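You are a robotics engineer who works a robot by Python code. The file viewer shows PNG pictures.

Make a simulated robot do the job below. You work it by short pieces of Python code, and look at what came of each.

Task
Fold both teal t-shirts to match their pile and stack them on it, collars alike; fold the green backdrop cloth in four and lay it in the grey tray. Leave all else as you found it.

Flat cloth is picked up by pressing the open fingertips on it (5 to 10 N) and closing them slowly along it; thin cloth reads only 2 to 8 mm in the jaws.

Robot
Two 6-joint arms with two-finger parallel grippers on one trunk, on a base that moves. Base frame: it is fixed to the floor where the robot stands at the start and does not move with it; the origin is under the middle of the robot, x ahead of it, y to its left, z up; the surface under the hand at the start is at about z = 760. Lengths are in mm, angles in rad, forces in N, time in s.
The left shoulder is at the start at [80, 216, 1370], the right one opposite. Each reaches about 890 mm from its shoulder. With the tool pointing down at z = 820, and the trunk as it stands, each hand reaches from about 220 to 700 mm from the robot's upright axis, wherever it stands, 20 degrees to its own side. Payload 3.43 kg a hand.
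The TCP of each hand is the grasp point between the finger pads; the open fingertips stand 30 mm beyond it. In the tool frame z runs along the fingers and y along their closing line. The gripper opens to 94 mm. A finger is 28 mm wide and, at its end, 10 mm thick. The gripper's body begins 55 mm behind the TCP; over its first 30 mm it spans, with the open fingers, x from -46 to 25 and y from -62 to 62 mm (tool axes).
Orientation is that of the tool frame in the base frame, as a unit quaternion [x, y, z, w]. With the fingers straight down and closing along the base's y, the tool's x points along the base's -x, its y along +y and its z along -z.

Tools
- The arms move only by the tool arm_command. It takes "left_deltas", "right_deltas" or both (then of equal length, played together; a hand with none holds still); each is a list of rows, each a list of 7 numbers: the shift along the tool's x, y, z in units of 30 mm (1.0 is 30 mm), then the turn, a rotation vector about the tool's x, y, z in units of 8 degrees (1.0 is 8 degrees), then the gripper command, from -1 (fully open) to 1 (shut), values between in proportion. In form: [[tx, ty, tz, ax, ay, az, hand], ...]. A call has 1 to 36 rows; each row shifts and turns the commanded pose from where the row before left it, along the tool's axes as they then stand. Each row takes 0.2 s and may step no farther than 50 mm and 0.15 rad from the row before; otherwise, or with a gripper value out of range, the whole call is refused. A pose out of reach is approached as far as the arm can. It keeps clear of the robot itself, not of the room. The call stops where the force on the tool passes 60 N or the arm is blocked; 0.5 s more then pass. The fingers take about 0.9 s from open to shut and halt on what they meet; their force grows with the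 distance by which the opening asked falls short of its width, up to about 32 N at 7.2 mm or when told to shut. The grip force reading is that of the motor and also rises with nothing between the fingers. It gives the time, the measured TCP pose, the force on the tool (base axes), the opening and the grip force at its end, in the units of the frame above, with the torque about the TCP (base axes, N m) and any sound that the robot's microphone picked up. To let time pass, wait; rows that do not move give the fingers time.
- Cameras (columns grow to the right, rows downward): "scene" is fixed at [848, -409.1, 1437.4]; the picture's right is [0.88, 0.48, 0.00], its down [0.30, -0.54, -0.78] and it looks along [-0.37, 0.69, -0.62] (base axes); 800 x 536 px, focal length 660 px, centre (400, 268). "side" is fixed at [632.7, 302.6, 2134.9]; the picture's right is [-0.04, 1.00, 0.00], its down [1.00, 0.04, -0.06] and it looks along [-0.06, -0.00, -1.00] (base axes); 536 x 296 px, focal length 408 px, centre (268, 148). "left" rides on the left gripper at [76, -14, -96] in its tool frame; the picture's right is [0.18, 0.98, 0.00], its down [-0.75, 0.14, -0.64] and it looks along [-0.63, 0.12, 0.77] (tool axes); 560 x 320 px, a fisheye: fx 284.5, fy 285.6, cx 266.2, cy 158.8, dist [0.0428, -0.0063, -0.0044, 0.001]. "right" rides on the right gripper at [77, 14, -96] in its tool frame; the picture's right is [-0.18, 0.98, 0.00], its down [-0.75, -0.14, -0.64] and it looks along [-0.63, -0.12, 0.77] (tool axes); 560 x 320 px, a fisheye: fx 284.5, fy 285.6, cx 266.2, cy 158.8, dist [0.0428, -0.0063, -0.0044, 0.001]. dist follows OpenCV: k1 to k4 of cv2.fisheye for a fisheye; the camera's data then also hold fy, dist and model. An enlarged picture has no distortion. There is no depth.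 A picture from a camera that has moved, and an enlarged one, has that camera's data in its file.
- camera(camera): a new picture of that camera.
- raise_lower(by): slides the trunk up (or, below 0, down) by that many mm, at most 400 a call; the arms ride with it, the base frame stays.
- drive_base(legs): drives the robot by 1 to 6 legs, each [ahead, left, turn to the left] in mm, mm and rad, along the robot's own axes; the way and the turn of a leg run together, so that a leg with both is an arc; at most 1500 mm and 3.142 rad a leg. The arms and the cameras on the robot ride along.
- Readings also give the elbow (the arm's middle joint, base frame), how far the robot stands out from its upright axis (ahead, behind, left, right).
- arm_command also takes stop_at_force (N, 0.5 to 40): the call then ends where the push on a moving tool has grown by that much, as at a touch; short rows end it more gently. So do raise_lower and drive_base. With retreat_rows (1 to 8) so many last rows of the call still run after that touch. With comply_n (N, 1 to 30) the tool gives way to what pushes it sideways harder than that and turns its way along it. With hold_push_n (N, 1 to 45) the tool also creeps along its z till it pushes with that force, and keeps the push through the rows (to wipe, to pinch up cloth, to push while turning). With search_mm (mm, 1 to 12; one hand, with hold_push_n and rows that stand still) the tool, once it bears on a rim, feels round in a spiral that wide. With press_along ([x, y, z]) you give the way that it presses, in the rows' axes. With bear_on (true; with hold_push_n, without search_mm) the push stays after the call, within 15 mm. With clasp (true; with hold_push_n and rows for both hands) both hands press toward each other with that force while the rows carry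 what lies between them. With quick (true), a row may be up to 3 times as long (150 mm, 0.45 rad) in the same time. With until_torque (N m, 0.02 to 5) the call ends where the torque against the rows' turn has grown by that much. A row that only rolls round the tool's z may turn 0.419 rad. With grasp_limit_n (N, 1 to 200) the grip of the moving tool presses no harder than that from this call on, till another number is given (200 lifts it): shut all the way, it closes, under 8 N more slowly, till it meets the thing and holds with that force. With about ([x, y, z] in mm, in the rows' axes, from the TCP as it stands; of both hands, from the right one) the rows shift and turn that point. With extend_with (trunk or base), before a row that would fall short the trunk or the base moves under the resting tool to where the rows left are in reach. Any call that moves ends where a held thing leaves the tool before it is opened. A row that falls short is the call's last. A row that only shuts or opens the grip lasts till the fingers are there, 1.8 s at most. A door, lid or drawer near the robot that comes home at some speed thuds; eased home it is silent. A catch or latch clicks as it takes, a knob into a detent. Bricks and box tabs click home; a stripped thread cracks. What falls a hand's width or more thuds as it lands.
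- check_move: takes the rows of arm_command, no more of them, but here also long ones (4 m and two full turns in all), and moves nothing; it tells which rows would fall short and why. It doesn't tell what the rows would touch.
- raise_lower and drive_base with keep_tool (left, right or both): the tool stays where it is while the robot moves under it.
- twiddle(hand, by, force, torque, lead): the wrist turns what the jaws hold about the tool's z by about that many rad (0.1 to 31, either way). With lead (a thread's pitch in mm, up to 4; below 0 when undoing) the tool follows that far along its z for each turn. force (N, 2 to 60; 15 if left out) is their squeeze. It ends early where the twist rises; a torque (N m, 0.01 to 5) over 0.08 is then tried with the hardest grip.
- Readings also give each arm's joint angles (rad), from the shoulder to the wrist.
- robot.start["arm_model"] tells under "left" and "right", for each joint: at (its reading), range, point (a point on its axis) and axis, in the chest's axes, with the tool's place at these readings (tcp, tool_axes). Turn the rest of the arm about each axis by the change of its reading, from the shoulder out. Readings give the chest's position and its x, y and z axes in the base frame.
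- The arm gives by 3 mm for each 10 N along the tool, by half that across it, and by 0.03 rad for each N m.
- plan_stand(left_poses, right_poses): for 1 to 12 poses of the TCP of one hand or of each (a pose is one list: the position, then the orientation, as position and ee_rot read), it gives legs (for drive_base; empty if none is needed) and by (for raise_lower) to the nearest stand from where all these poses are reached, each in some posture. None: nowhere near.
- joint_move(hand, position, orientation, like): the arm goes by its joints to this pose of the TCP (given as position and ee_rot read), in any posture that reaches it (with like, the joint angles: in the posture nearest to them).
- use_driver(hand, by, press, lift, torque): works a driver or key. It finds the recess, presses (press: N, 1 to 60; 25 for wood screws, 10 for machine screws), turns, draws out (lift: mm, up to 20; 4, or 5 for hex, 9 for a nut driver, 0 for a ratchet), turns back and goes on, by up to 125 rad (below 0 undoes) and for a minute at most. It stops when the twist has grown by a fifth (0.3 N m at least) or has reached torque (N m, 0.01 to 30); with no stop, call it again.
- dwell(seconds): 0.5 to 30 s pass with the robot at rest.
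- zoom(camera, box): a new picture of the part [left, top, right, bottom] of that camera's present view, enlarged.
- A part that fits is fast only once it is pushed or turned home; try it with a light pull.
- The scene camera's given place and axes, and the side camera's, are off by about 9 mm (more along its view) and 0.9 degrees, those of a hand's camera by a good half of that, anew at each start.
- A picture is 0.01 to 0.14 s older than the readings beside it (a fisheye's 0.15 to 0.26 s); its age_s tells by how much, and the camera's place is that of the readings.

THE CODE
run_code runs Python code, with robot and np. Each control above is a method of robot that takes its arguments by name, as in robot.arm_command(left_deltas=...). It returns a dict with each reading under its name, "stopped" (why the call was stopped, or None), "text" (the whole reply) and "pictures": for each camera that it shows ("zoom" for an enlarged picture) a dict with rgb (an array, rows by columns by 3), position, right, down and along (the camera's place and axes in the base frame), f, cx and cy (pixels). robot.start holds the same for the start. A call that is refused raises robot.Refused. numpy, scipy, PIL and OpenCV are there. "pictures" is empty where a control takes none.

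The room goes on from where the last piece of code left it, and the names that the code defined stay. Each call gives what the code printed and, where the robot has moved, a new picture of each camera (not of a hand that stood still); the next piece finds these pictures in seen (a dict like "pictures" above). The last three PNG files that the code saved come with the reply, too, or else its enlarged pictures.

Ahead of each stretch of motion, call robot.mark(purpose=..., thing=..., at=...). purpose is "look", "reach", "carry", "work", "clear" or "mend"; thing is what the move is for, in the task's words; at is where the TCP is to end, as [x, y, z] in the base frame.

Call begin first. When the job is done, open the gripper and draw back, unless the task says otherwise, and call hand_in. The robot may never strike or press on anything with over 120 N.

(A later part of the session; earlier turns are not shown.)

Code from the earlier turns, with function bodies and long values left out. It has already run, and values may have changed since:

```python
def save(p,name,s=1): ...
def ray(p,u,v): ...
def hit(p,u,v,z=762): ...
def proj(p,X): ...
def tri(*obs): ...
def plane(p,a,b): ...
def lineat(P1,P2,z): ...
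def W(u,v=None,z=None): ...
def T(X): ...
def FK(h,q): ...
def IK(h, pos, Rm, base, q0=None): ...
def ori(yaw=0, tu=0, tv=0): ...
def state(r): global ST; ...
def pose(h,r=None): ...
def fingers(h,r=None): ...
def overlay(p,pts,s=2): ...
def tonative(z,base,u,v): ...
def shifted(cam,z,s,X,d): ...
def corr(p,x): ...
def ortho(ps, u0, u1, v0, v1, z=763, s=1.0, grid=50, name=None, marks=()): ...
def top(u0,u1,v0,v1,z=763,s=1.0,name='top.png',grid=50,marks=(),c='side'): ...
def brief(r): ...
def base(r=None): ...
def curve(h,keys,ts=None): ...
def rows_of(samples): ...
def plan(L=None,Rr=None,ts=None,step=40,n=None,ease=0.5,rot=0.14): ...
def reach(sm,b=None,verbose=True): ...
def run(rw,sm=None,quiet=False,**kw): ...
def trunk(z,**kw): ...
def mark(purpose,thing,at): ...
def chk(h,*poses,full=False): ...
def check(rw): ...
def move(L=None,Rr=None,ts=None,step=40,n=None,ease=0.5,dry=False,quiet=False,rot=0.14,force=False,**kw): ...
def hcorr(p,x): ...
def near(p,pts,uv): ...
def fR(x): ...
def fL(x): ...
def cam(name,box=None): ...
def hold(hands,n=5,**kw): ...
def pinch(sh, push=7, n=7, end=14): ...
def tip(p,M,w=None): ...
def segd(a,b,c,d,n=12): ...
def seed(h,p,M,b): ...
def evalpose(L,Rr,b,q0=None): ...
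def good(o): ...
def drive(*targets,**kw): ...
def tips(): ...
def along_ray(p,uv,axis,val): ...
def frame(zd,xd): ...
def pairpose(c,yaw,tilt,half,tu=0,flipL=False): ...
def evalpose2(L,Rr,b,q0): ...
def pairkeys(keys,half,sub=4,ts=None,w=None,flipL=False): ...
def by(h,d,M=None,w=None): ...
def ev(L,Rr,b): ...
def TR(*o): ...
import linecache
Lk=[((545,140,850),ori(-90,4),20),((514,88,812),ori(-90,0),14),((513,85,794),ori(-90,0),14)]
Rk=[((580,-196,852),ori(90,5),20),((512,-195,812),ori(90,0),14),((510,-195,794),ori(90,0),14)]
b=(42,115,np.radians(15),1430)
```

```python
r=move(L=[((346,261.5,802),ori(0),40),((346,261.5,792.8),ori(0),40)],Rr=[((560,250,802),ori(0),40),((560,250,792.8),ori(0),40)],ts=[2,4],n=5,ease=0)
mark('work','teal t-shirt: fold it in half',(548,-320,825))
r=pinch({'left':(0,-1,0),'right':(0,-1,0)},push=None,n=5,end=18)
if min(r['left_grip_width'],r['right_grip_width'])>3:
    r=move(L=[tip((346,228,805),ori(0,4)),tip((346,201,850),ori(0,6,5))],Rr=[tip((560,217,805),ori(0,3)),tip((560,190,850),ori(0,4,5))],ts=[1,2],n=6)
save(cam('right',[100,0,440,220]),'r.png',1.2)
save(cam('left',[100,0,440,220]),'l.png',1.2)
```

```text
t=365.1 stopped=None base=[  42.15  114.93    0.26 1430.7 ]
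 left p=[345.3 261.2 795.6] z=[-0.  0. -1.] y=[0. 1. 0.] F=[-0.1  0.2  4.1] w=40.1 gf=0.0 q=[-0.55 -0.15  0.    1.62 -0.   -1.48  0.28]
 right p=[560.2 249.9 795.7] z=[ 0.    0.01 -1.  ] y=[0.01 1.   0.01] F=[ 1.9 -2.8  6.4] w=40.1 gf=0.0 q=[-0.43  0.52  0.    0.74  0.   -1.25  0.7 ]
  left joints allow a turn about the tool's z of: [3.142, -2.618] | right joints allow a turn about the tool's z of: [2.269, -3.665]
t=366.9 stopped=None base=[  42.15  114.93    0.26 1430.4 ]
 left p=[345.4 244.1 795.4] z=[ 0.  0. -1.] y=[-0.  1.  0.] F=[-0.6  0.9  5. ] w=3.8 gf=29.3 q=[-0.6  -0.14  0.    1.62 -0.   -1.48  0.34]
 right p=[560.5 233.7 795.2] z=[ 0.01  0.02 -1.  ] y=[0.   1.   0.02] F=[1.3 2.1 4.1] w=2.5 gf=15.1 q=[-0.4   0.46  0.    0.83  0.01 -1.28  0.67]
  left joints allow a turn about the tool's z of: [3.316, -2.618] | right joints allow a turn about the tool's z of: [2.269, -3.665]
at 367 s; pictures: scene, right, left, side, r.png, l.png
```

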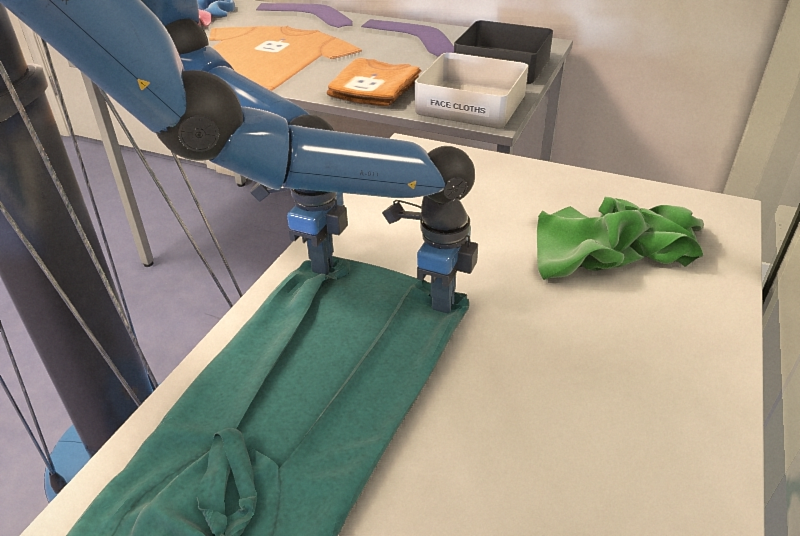

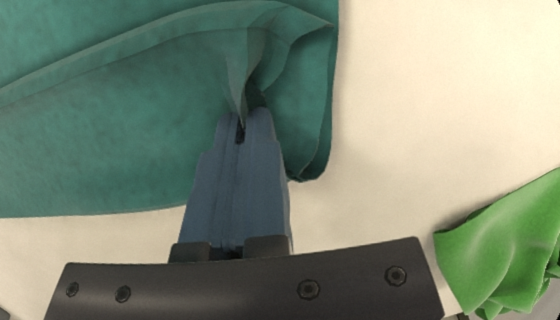

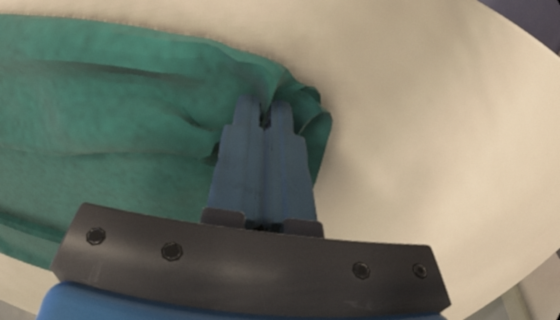

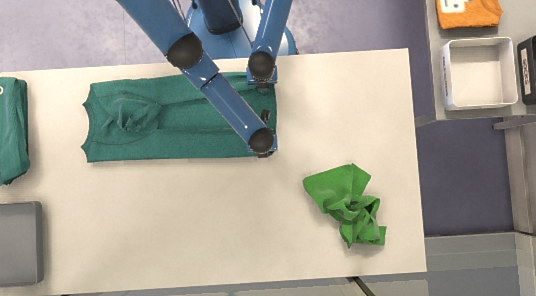

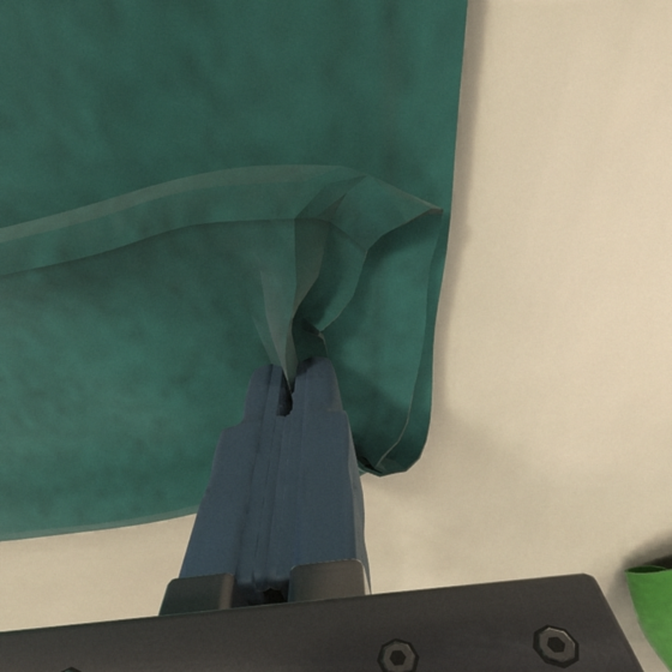

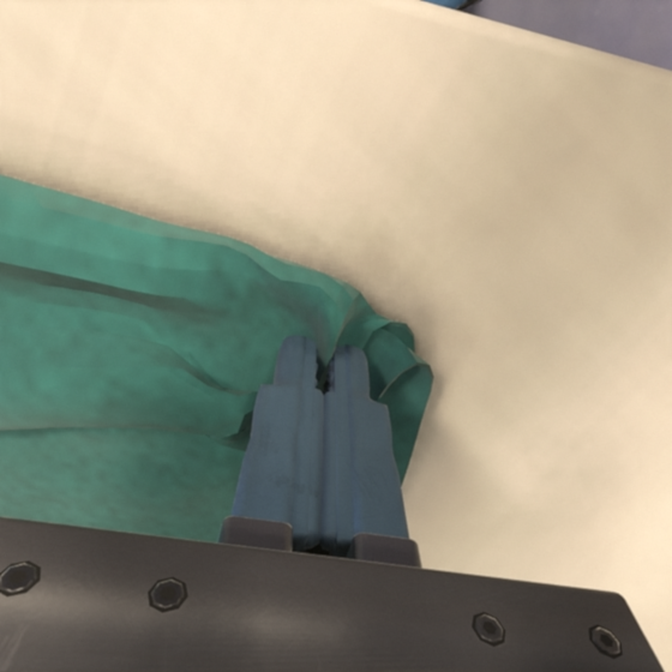

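```python
mark('mend','teal t-shirt, hem: grip all layers',(560,255,793))
Mq=ori(0,0,-4)
move(L=[tip((346,261,763.6),ori(0),38),tip((346,268,763.8),Mq,52)],Rr=[tip((560,250,763.6),ori(0),38),tip((560,256,763.8),Mq,51)],ts=[3,5],n=6,ease=0)
pr=cam('right',[100,0,440,220]); save(pr,'r.png',1.2)
pl=cam('left',[100,0,440,220]); save(pl,'l.png',1.2)
print(tips())
```

```text
t=368.6 stopped=None base=[  42.14  114.83    0.26 1430.4 ]
 left p=[345.7 269.5 794.5] z=[ 0.   -0.07 -1.  ] y=[-0.    1.   -0.07] F=[ 0.  -2.7  4.1] w=51.7 gf=0.1 q=[-0.47 -0.16  0.    1.63  0.06 -1.46  0.2 ]
 right p=[561.  258.8 796.4] z=[ 0.   -0.07 -1.  ] y=[ 0.    1.   -0.07] F=[ 2.3 -4.9 15.5] w=50.5 gf=0.0 q=[-0.47  0.63  0.    0.54 -0.05 -1.22  0.76]
  left joints allow a turn about the tool's z of: [3.142, -2.793] | right joints allow a turn about the tool's z of: [2.269, -3.665]
[array([345.75, 267.48, 764.57]), array([561.02, 256.65, 766.47])]
at 369 s; pictures: scene, right, left, side, r.png, l.png
```

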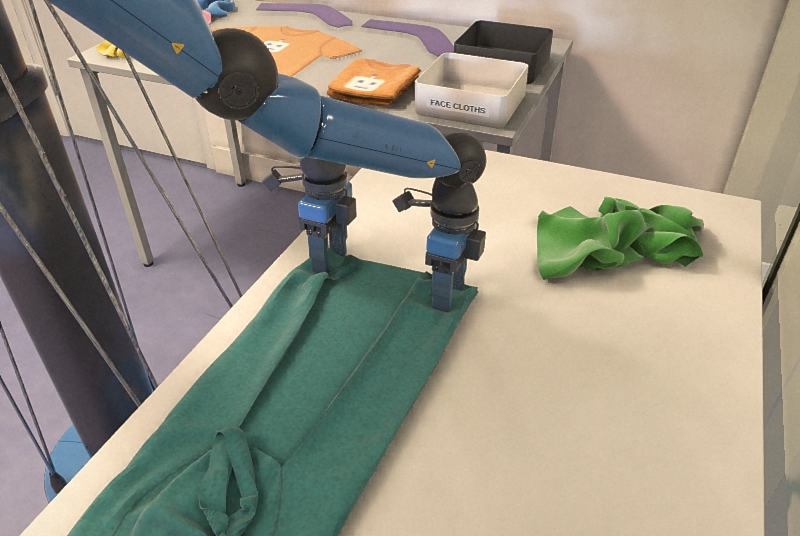

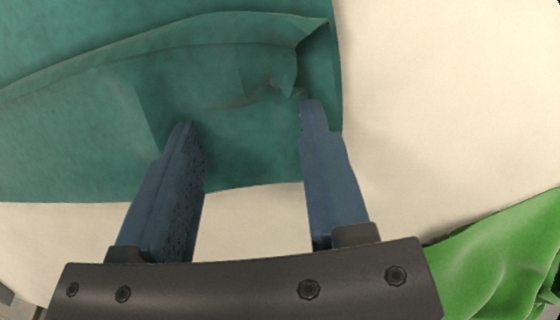

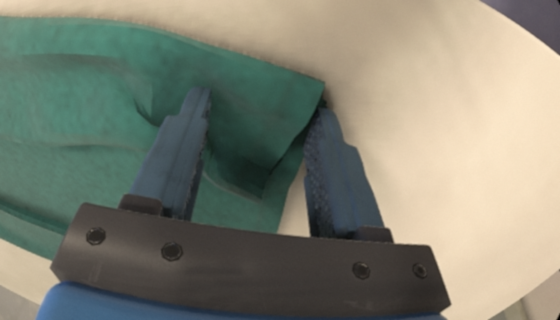

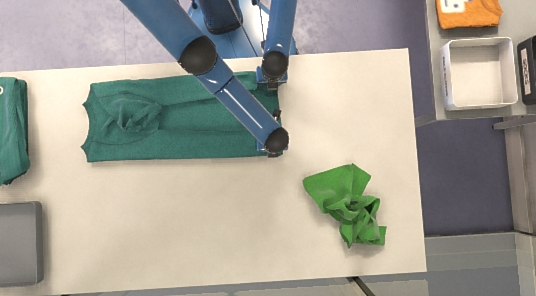

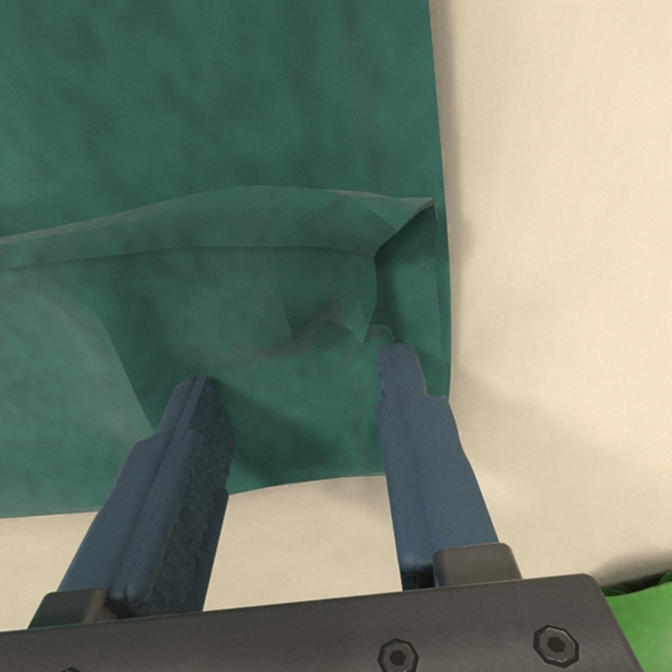

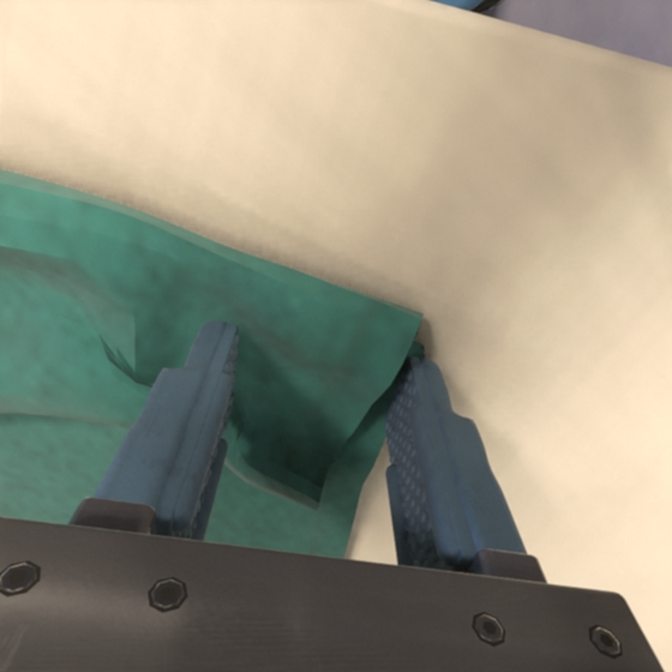

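```python
e=T(hit(pr,450/1.2,340/1.2,763)); f=T(hit(pr,439/1.2,310/1.2,765)); print(e,f,T(hit(pr,405/1.2,345/1.2,764)))
print(T(hit(pl,421/1.2,315/1.2,770)),T(hit(pl,425/1.2,350/1.2,763)),T(hit(pl,385/1.2,440/1.2,763)))
vo=float(e[1])-2.5   # inner face of the outer finger
c=vo-24
move(Rr=[tip((560,257,772),Mq,48),tip((560,c,772),Mq,48),tip((560,c,762.3),Mq,48)],L=[tip((346,268,763.5),Mq,52)]*2+[tip((346,268,762.3),Mq,52)],ts=[1.5,3,5],n=6,ease=0)
pr=cam('right',[100,0,440,220]); save(pr,'r.png',1.2)
```

```text
[549.91 302.7  763.  ] [539.46 299.75 765.  ] [548.97 290.04 764.  ]
[316.19 291.42 770.  ] [329.65 297.94 763.  ] [367.3  295.77 763.  ]
check: 6 right hand would fall short: row 6 (row 6: the arm is stretched; short by 7.0 mm and 0.0 rad; the last pose is in reach with the trunk moved by -100.0 mm; with extend_with the robot looks for a place from which the rows are in reach)
 reach left n 6 err 0 elbow zmin 1067 q [-0.47 -0.17  0.    1.63  0.07 -1.45  0.2 ]
 reach right n 6 err [0 0 0 0 0 0 2] elbow zmin 1151 q [-0.5   0.78  0.    0.22 -0.06 -1.05  0.79]
Traceback (most recent call last):
  File "code127", line 5, in <module>
    move(Rr=[tip((560,257,772),Mq,48),tip((560,c,772),Mq,48),tip((560,c,762.3),Mq,48)],L=[tip((346,268,763.5),Mq,52)]*2+[tip((346,268,762.3),Mq,52)],ts=[1.5,3,5],n=6,ease=0)
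    ~~~~^^^^^^^^^^^^^^^^^^^^^^^^^^^^^^^^^^^^^^^^^^^^^^^^^^^^^^^^^^^^^^^^^^^^^^^^^^^^^^^^^^^^^^^^^^^^^^^^^^^^^^^^^^^^^^^^^^^^^^^^^^^^^^^^^^^^^^^^^^^^^^^^^^^^^^^^^^^^^^^^^^^^^
  File "code12", line 17, in move
    if not ok and not force: raise Exception('not in reach')
                             ^^^^^^^^^^^^^^^^^^^^^^^^^^^^^^^
Exception: not in reach
at 369 s; pictures: scene, side
```

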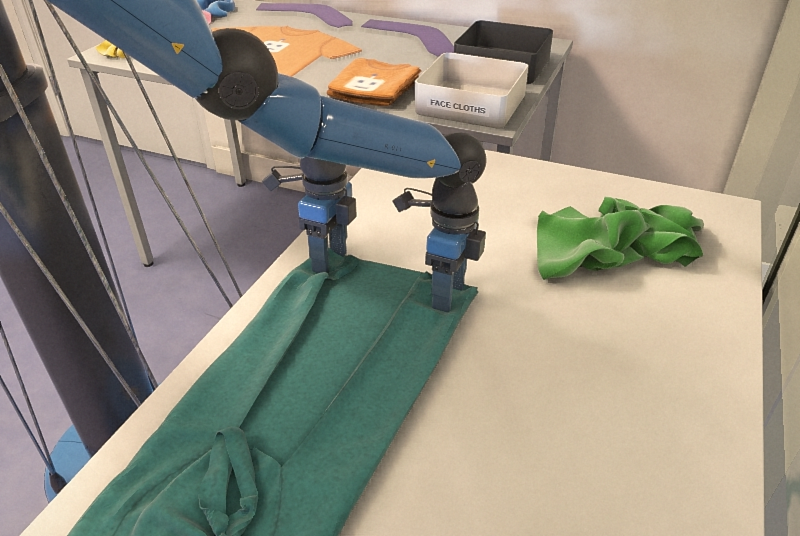

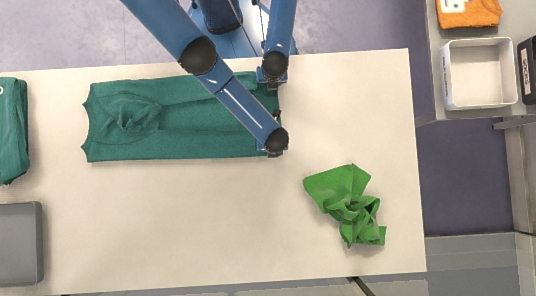

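```python
Mr=ori(0,1.5,-4)
move(Rr=[tip((560,257,773),Mq,48),tip((554,271,773),Mr,46)],ts=[1.5,3],n=4,ease=0)
pr=cam('right',[100,0,440,220]); save(pr,'r.png',1.2)
```

```text
t=370.6 stopped=None base=[  42.04  114.84    0.26 1430.3 ]
 left p=[346.2 269.8 794.3] z=[-0.   -0.06 -1.  ] y=[-0.    1.   -0.06] F=[-0.6 -1.8  4.5] w=51.9 gf=0.1 q=[-0.47 -0.16  0.    1.63  0.06 -1.46  0.2 ]
 right p=[551.7 272.5 798. ] z=[ 0.02 -0.08 -1.  ] y=[-0.    1.   -0.08] F=[ 2.4 -2.3  3.4] w=46.0 gf=0.1 q=[-0.51  0.62  0.    0.56 -0.08 -1.23  0.8 ]
  right joints allow a turn about the tool's z of: [2.094, -3.665]
at 371 s; pictures: scene, right, side, r.png
```

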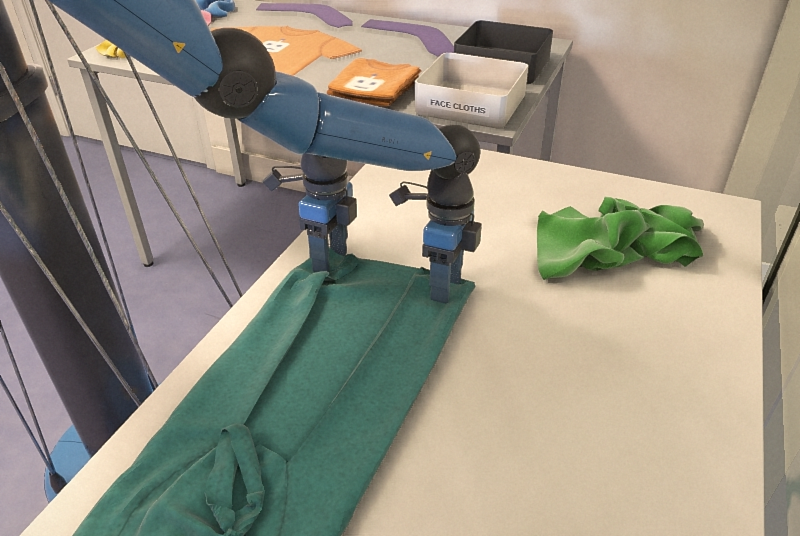

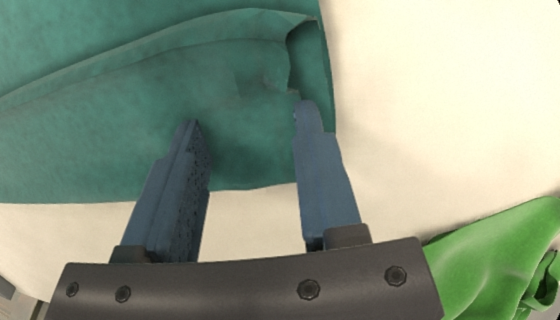

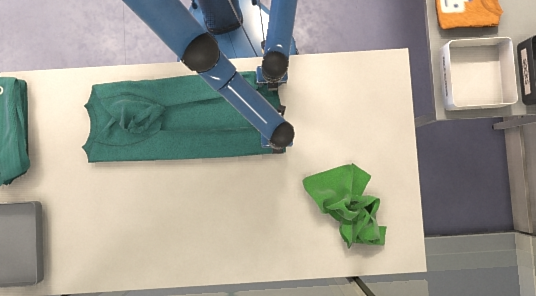

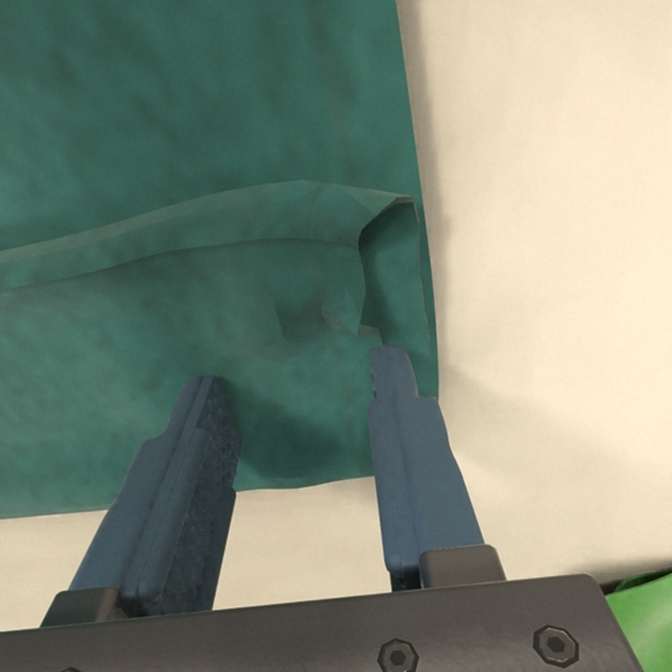

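```python
move(Rr=[by('right',(0,0,14))],n=3,ease=0)
pr=cam('right',[100,0,440,220]); save(pr,'r.png',1.2)
top(230,680,-480,400,z=770,s=1.2,name='top.png')
```

```text
t=371.8 stopped=None base=[  42.15  114.93    0.26 1430.3 ]
 left p=[346.2 269.8 794.3] z=[-0.   -0.06 -1.  ] y=[-0.    1.   -0.06] F=[-0.8 -2.   4.4] w=51.9 gf=0.0 q=[-0.47 -0.16  0.    1.63  0.06 -1.46  0.2 ]
 right p=[551.7 272.4 810.9] z=[ 0.02 -0.08 -1.  ] y=[-0.    1.   -0.08] F=[ 3.7 -1.1 -0.5] w=46.2 gf=0.0 q=[-0.51  0.58  0.    0.69 -0.08 -1.3   0.79]
  right joints allow a turn about the tool's z of: [2.094, -3.665]
at 372 s; pictures: scene, right, side, r.png, top.png
```

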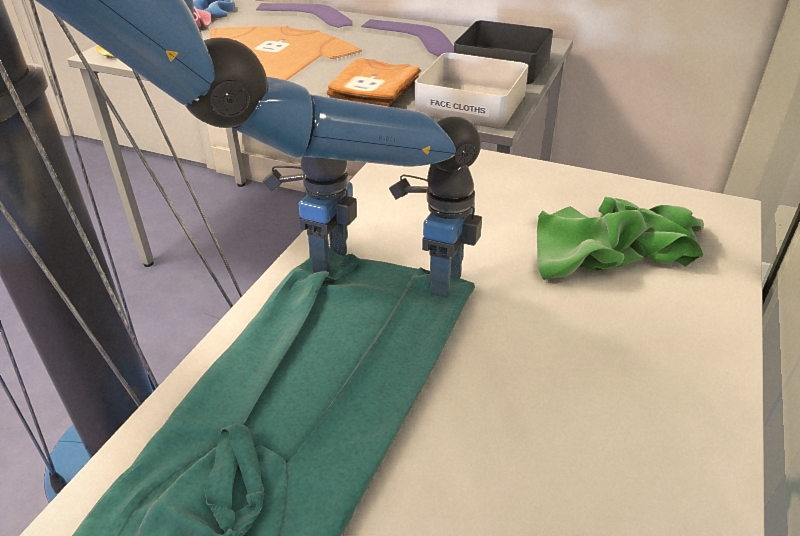

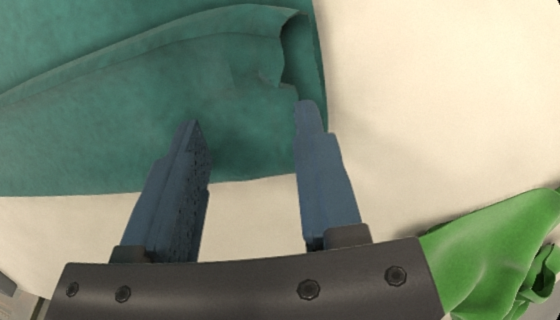

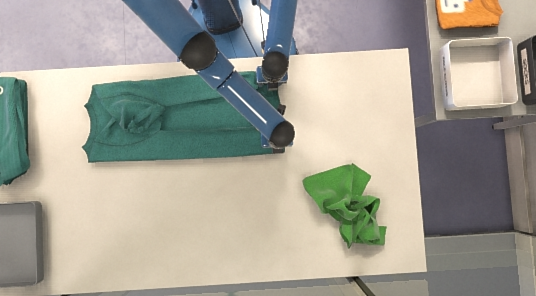

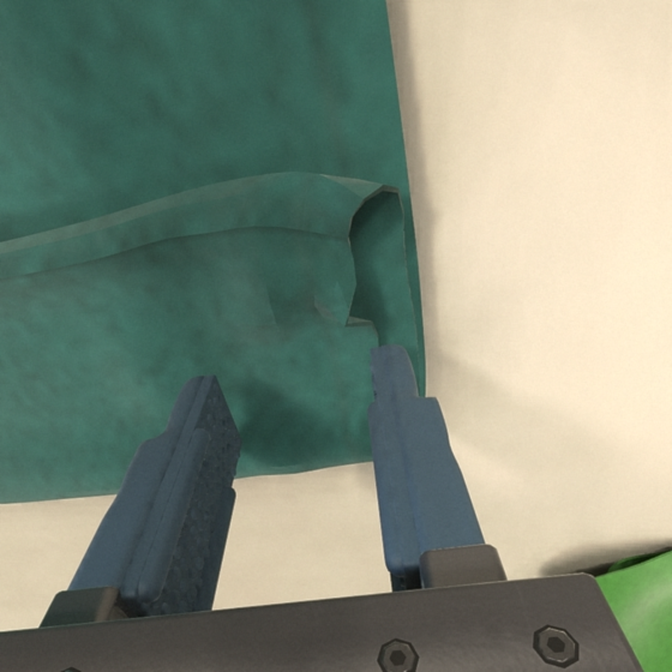

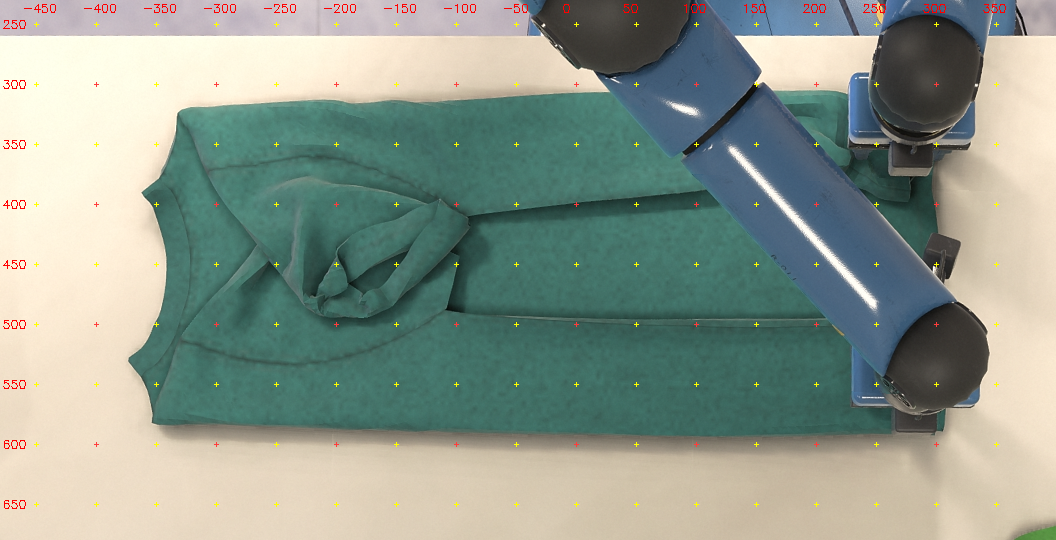

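```python
e=T(hit(pr,425/1.2,360/1.2,763)); e2=T(hit(pr,420/1.2,290/1.2,763)); print(e,e2,T(hit(pr,380/1.2,345/1.2,768)))
vo=float(e[1])-1; c=vo-23; print(c)
Mr=ori(0,2,-4)
move(Rr=[tip((549,c,779),Mr,46),tip((549,c,762.3),Mr,46)],L=[tip((346,268,764.3),Mq,52),tip((346,268,763.2),Mq,52)],ts=[2,5],n=6,ease=0)
pr=cam('right',[100,0,440,220]); save(pr,'r.png',1.2)
```

```text
[555.13 309.69 763.  ] [531.04 309.32 763.  ] [544.68 295.93 768.  ]
285.6892912620155
t=373.5 stopped=None base=[  42.05  114.94    0.26 1430.5 ]
 left p=[346.4 270.6 794.3] z=[-0.   -0.07 -1.  ] y=[ 0.    1.   -0.07] F=[-1.5 -0.4  9.3] w=51.9 gf=0.0 q=[-0.46 -0.16  0.    1.63  0.07 -1.46  0.18]
 right p=[548.7 288.4 794. ] z=[ 0.03 -0.06 -1.  ] y=[-0.    1.   -0.06] F=[ 2.1 -0.7  5. ] w=46.2 gf=0.8 q=[-0.53  0.69  0.    0.41 -0.08 -1.13  0.83]
  left joints allow a turn about the tool's z of: [3.142, -2.793] | right joints allow a turn about the tool's z of: [2.094, -3.84]
at 373 s; pictures: scene, right, side, r.png
```

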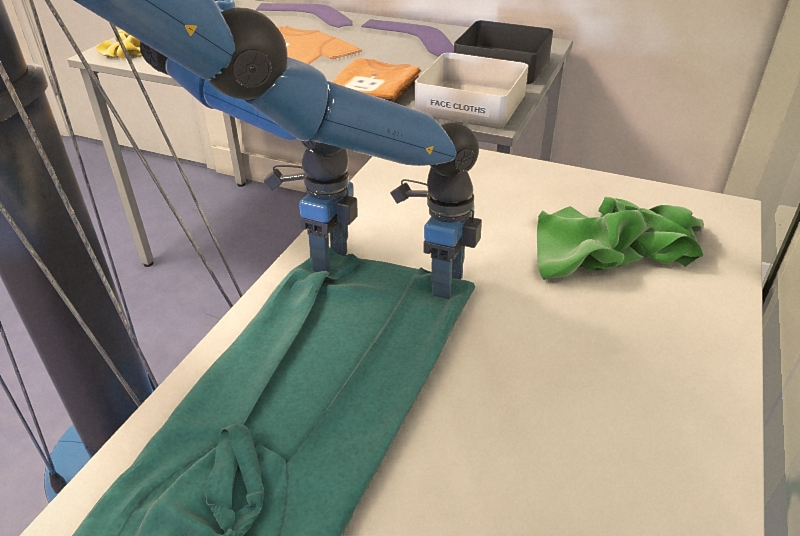

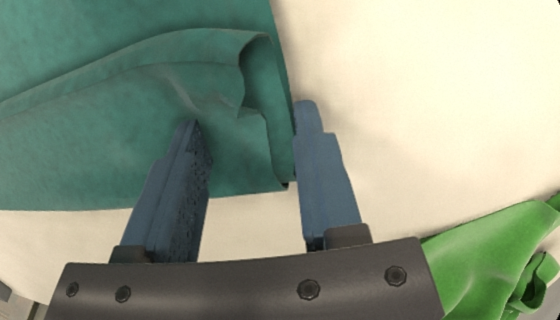

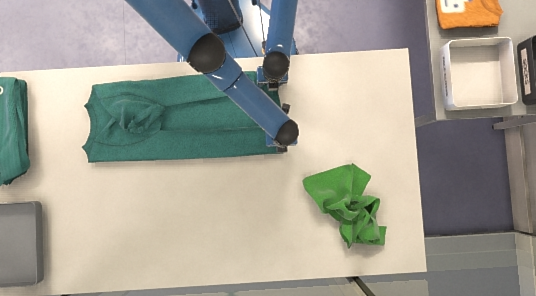

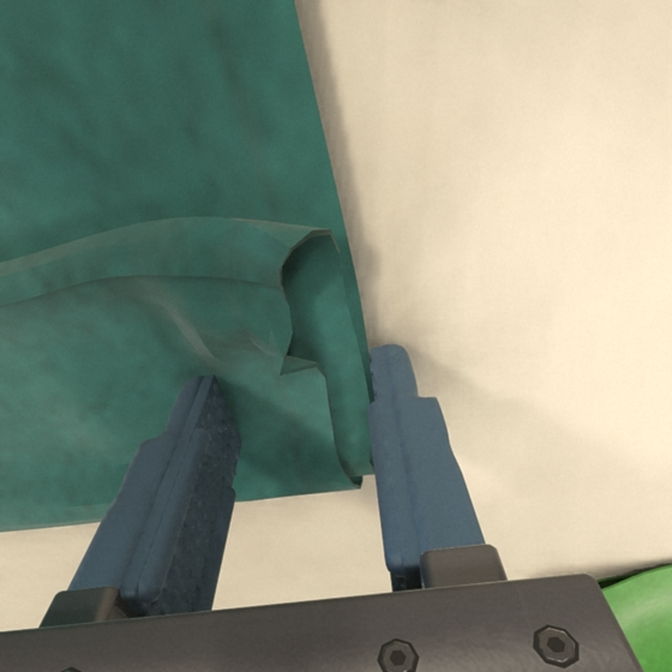

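```python
mark('work','teal t-shirt: fold it in half',(548,-315,825))
r=pinch({'left':(0,-0.997,0.06),'right':(0,-0.997,0.06)},push=None,n=6,end=18)
save(cam('right',[100,0,440,220]),'r.png',1.2)
save(cam('left',[100,0,440,220]),'l.png',1.2)
```

```text
t=375.7 stopped=None base=[  42.04  114.84    0.26 1430.4 ]
 left p=[346.  248.  794.3] z=[ 0.   -0.08 -1.  ] y=[ 0.01  1.   -0.08] F=[ 0.1 -0.9  3.9] w=6.5 gf=7.4 q=[-0.53 -0.15  0.    1.62  0.08 -1.45  0.25]
 right p=[548.1 269.4 795.2] z=[ 0.04 -0.07 -1.  ] y=[-0.    1.   -0.07] F=[ 2.7 -0.5  3.2] w=7.2 gf=4.2 q=[-0.51  0.56  0.    0.65 -0.08 -1.24  0.8 ]
  left joints allow a turn about the tool's z of: [3.142, -2.618] | right joints allow a turn about the tool's z of: [2.094, -3.665]
at 376 s; pictures: scene, right, left, side, r.png, l.png
```

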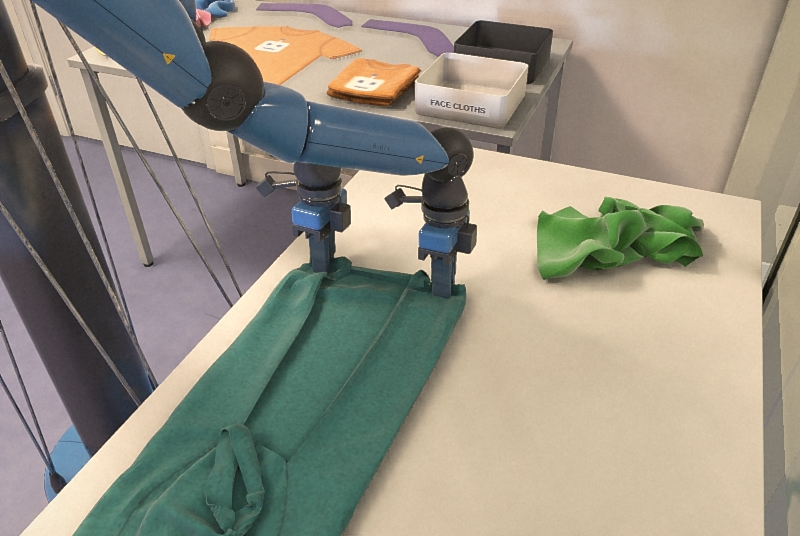

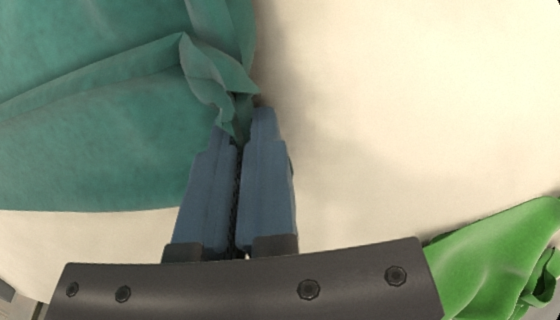

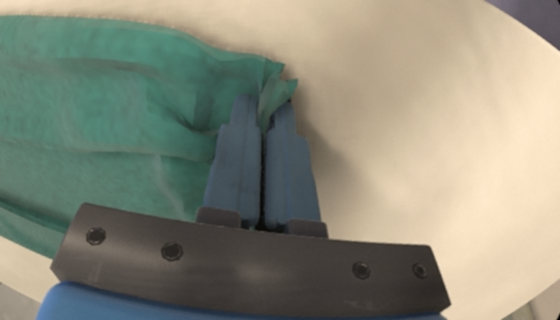

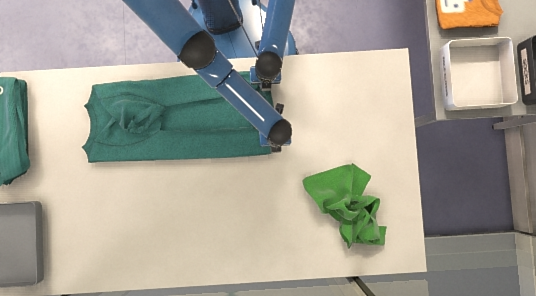

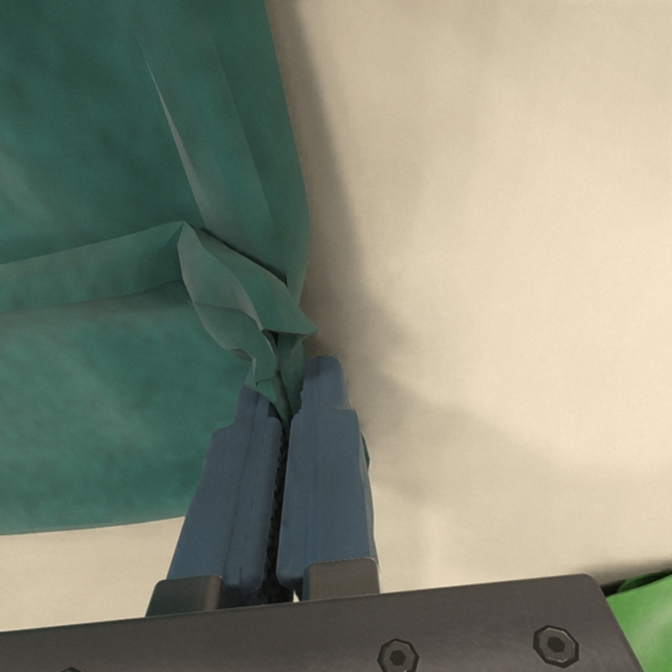

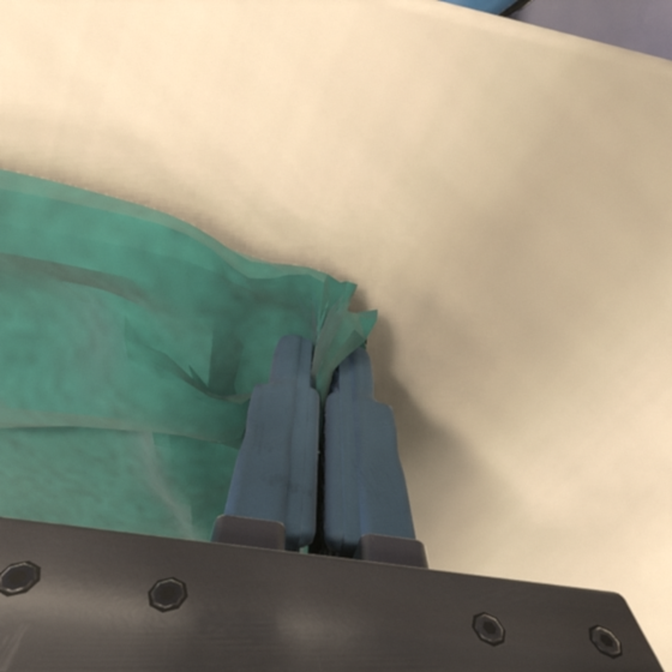

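```python
r=move(L=[tip((346,244,768),ori(0,0,-4)),tip((346,218,805),ori(0,4)),tip((345,190,850),ori(0,6,5)),tip((344,158,930),ori(0,15,8))],Rr=[tip((549,265,769),ori(0,2,-4)),tip((550,232,805),ori(0,3)),tip((551,197,850),ori(0,4,5)),tip((552,160,930),ori(0,8,8))],ts=[1.5,4,6,9],n=13,ease=0.3)
save(cam('scene',[100,150,560,460]),'s.png',1.3)
```

```text
t=378.9 stopped=None base=[  42.05  114.94    0.26 1430.3 ]
 left p=[337.1 152.7 956.3] z=[ 0.25  0.14 -0.96] y=[-0.02  0.99  0.14] F=[-0.4 -0.3 -0.5] w=4.4 gf=32.6 q=[-1.04 -0.09  0.    2.05 -0.3  -1.86  0.68]
 right p=[547.9 154.5 957. ] z=[ 0.14  0.14 -0.98] y=[-0.01  0.99  0.14] F=[ 2.  -0.9 -1.4] w=4.8 gf=32.3 q=[-0.26  0.14  0.    1.8   0.05 -1.76  0.54]
  left joints allow a turn about the tool's z of: [3.491, -1.047] | right joints allow a turn about the tool's z of: [2.443, -3.491]
at 380 s; pictures: scene, right, left, side, s.png
```

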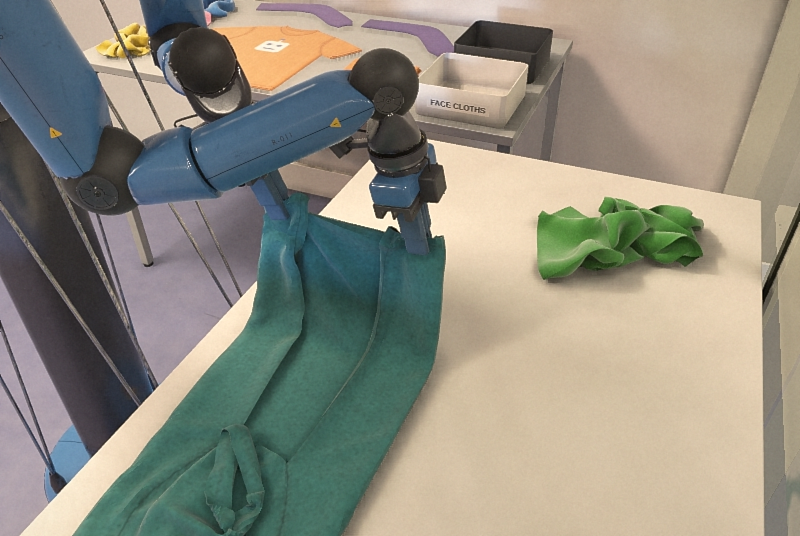

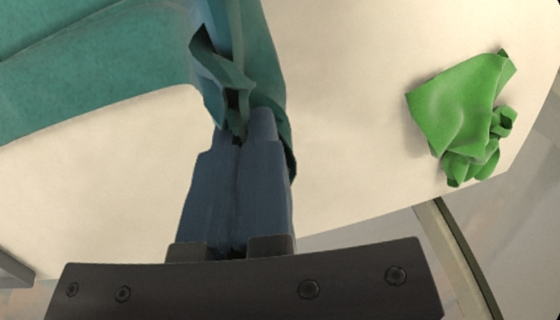

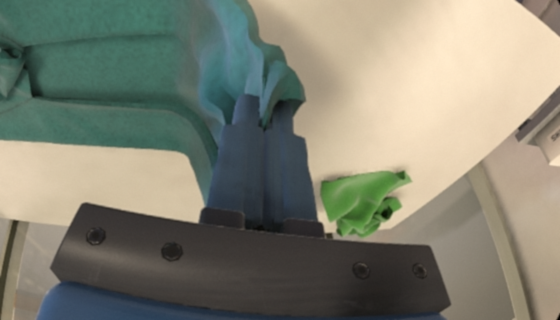

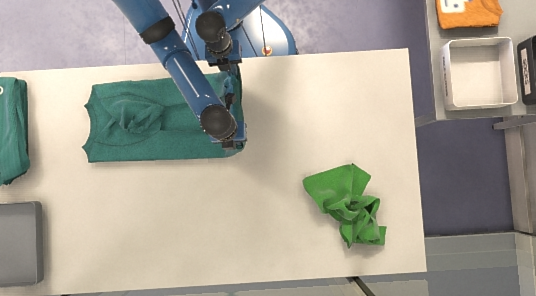

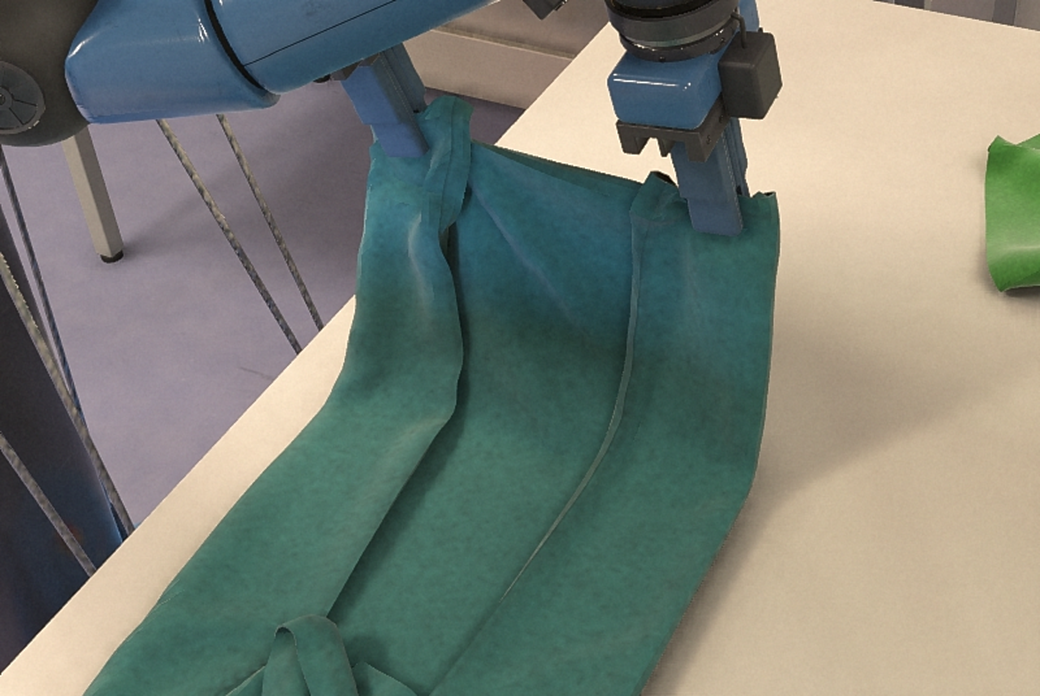

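```python
drive((42,-252,np.radians(15)))
drive((42,-368,np.radians(15)),keep_tool='both')
print(tips())
top(230,680,-480,200,z=770,s=1.4,name='top.png')
Lk=[tip((346,-262,862),ori(0,7,14)),tip((347,-302,806),ori(0,0,18))]
Rk=[tip((553,-264,862),ori(0,5,22)),tip((554,-306,806),ori(0,0,32))]
move(L=Lk,Rr=Rk,ts=[1,2],n=10,dry=True)
```

```text
t=382.6 stopped=None base=[  40.59 -258.61    0.27 1430.3 ]
 left p=[ 338.4 -215.   955.9] z=[ 0.25  0.14 -0.96] y=[-0.02  0.99  0.14] F=[-0.9 -0.9 -0.8] w=4.4 gf=31.9 q=[-1.04 -0.09  0.    2.05 -0.3  -1.86  0.68]
 right p=[ 549.1 -212.7  957.4] z=[ 0.14  0.13 -0.98] y=[-0.01  0.99  0.13] F=[ 2.9 -0.4 -0.4] w=4.8 gf=31.8 q=[-0.26  0.15  0.    1.8   0.05 -1.76  0.54]
t=385.9 stopped=None base=[  46.13 -363.76    0.26 1430.3 ]
 left p=[ 338.4 -213.   956.1] z=[ 0.25  0.14 -0.96] y=[-0.02  0.99  0.14] F=[ 0.1 -1.1  0.4] w=4.4 gf=32.0 q=[-0.72 -0.28  0.    2.22 -0.25 -1.77  0.39]
 right p=[ 549.3 -210.6  956.9] z=[ 0.14  0.14 -0.98] y=[-0.01  0.99  0.14] F=[ 2.8 -0.4  0. ] w=4.8 gf=31.7 q=[-0.47  0.32  0.    1.56  0.01 -1.68  0.74]
[array([ 346.01, -208.77,  927.4 ]), array([ 553.49, -206.46,  927.47])]
check: 10 every row is in reach
 reach left n 10 err 0 elbow zmin 1066 q [-0.97  0.04  0.    1.52 -0.24 -1.76  0.69]
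 reach right n 10 err 0 elbow zmin 1075 q [-0.05  0.13  0.    1.34  0.55 -1.32  0.21]
at 388 s; pictures: scene, right, left, side, top.png
```

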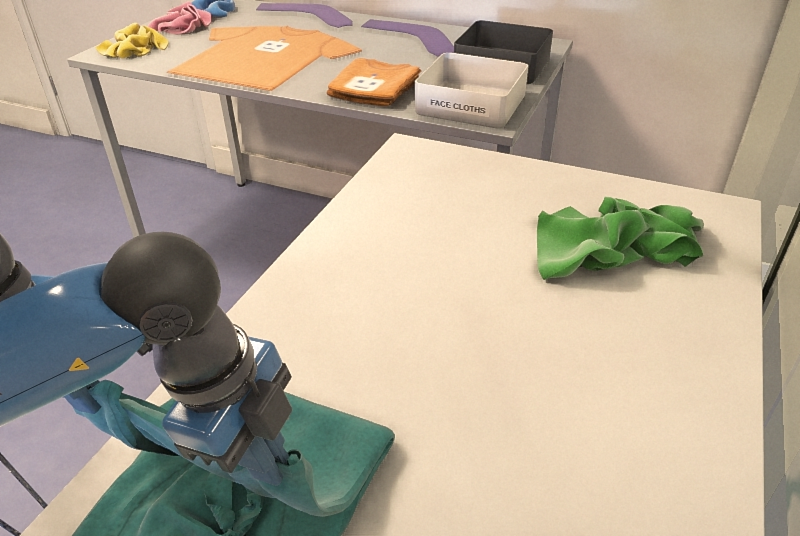

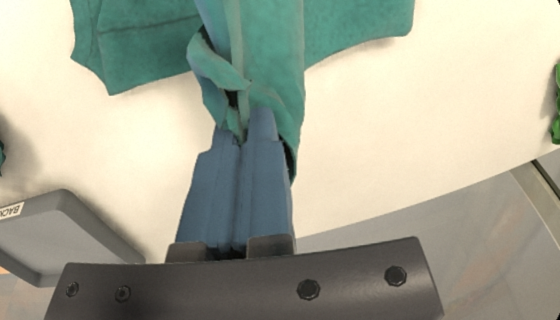

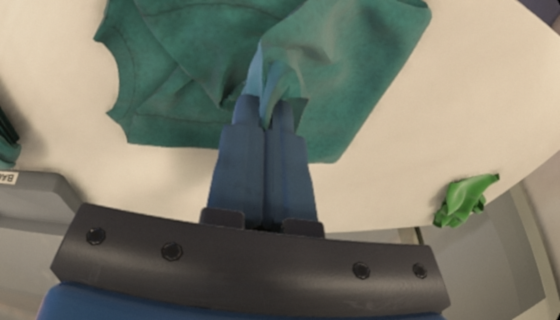

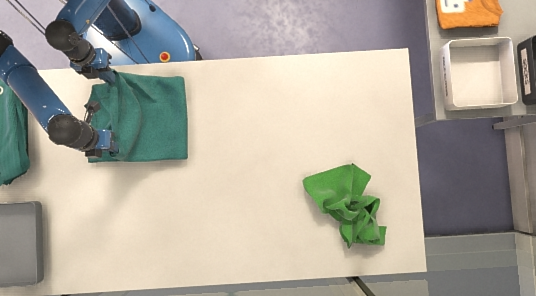

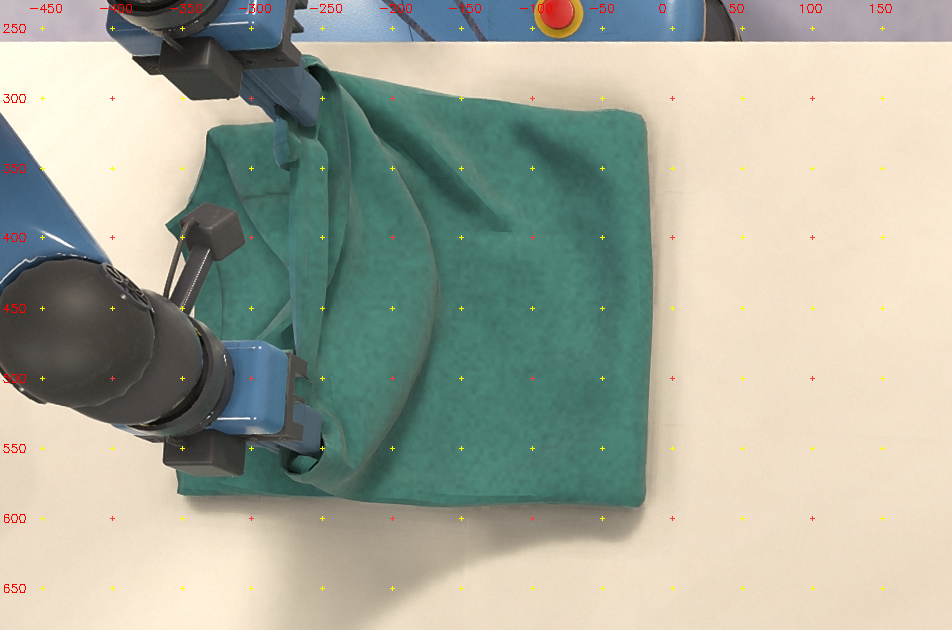

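```python
Lk=[tip((348,-248,862),ori(0,7,14)),tip((350,-284,804),ori(0,0,18))]
Rk=[tip((553,-250,862),ori(0,5,22)),tip((554,-290,804),ori(0,0,32))]
move(L=Lk,Rr=Rk,ts=[1,2],n=10)
top(230,680,-480,200,z=775,s=1.4,name='top.png')
save(cam('right',[100,0,440,220]),'r.png',1.2)
save(cam('left',[100,0,440,220]),'l.png',1.2)
```

```text
t=391.2 stopped=None base=[  46.12 -363.86    0.26 1430.4 ]
 left p=[ 350.  -294.3  832.9] z=[-0.    0.31 -0.95] y=[0.01 0.95 0.31] F=[-0.  -0.3  0. ] w=4.4 gf=31.9 q=[-0.93  0.02  0.    1.54 -0.25 -1.75  0.64]
 right p=[ 553.2 -306.9  830.5] z=[-0.    0.53 -0.85] y=[0.   0.85 0.53] F=[ 0.7 -1.   1.9] w=4.6 gf=31.9 q=[-0.08  0.14  0.    1.31  0.55 -1.3   0.24]
  left joints allow a turn about the tool's z of: [3.491, -2.269] | right joints allow a turn about the tool's z of: [2.618, -3.142]
at 391 s; pictures: scene, right, left, side, top.png, r.png, l.png
```

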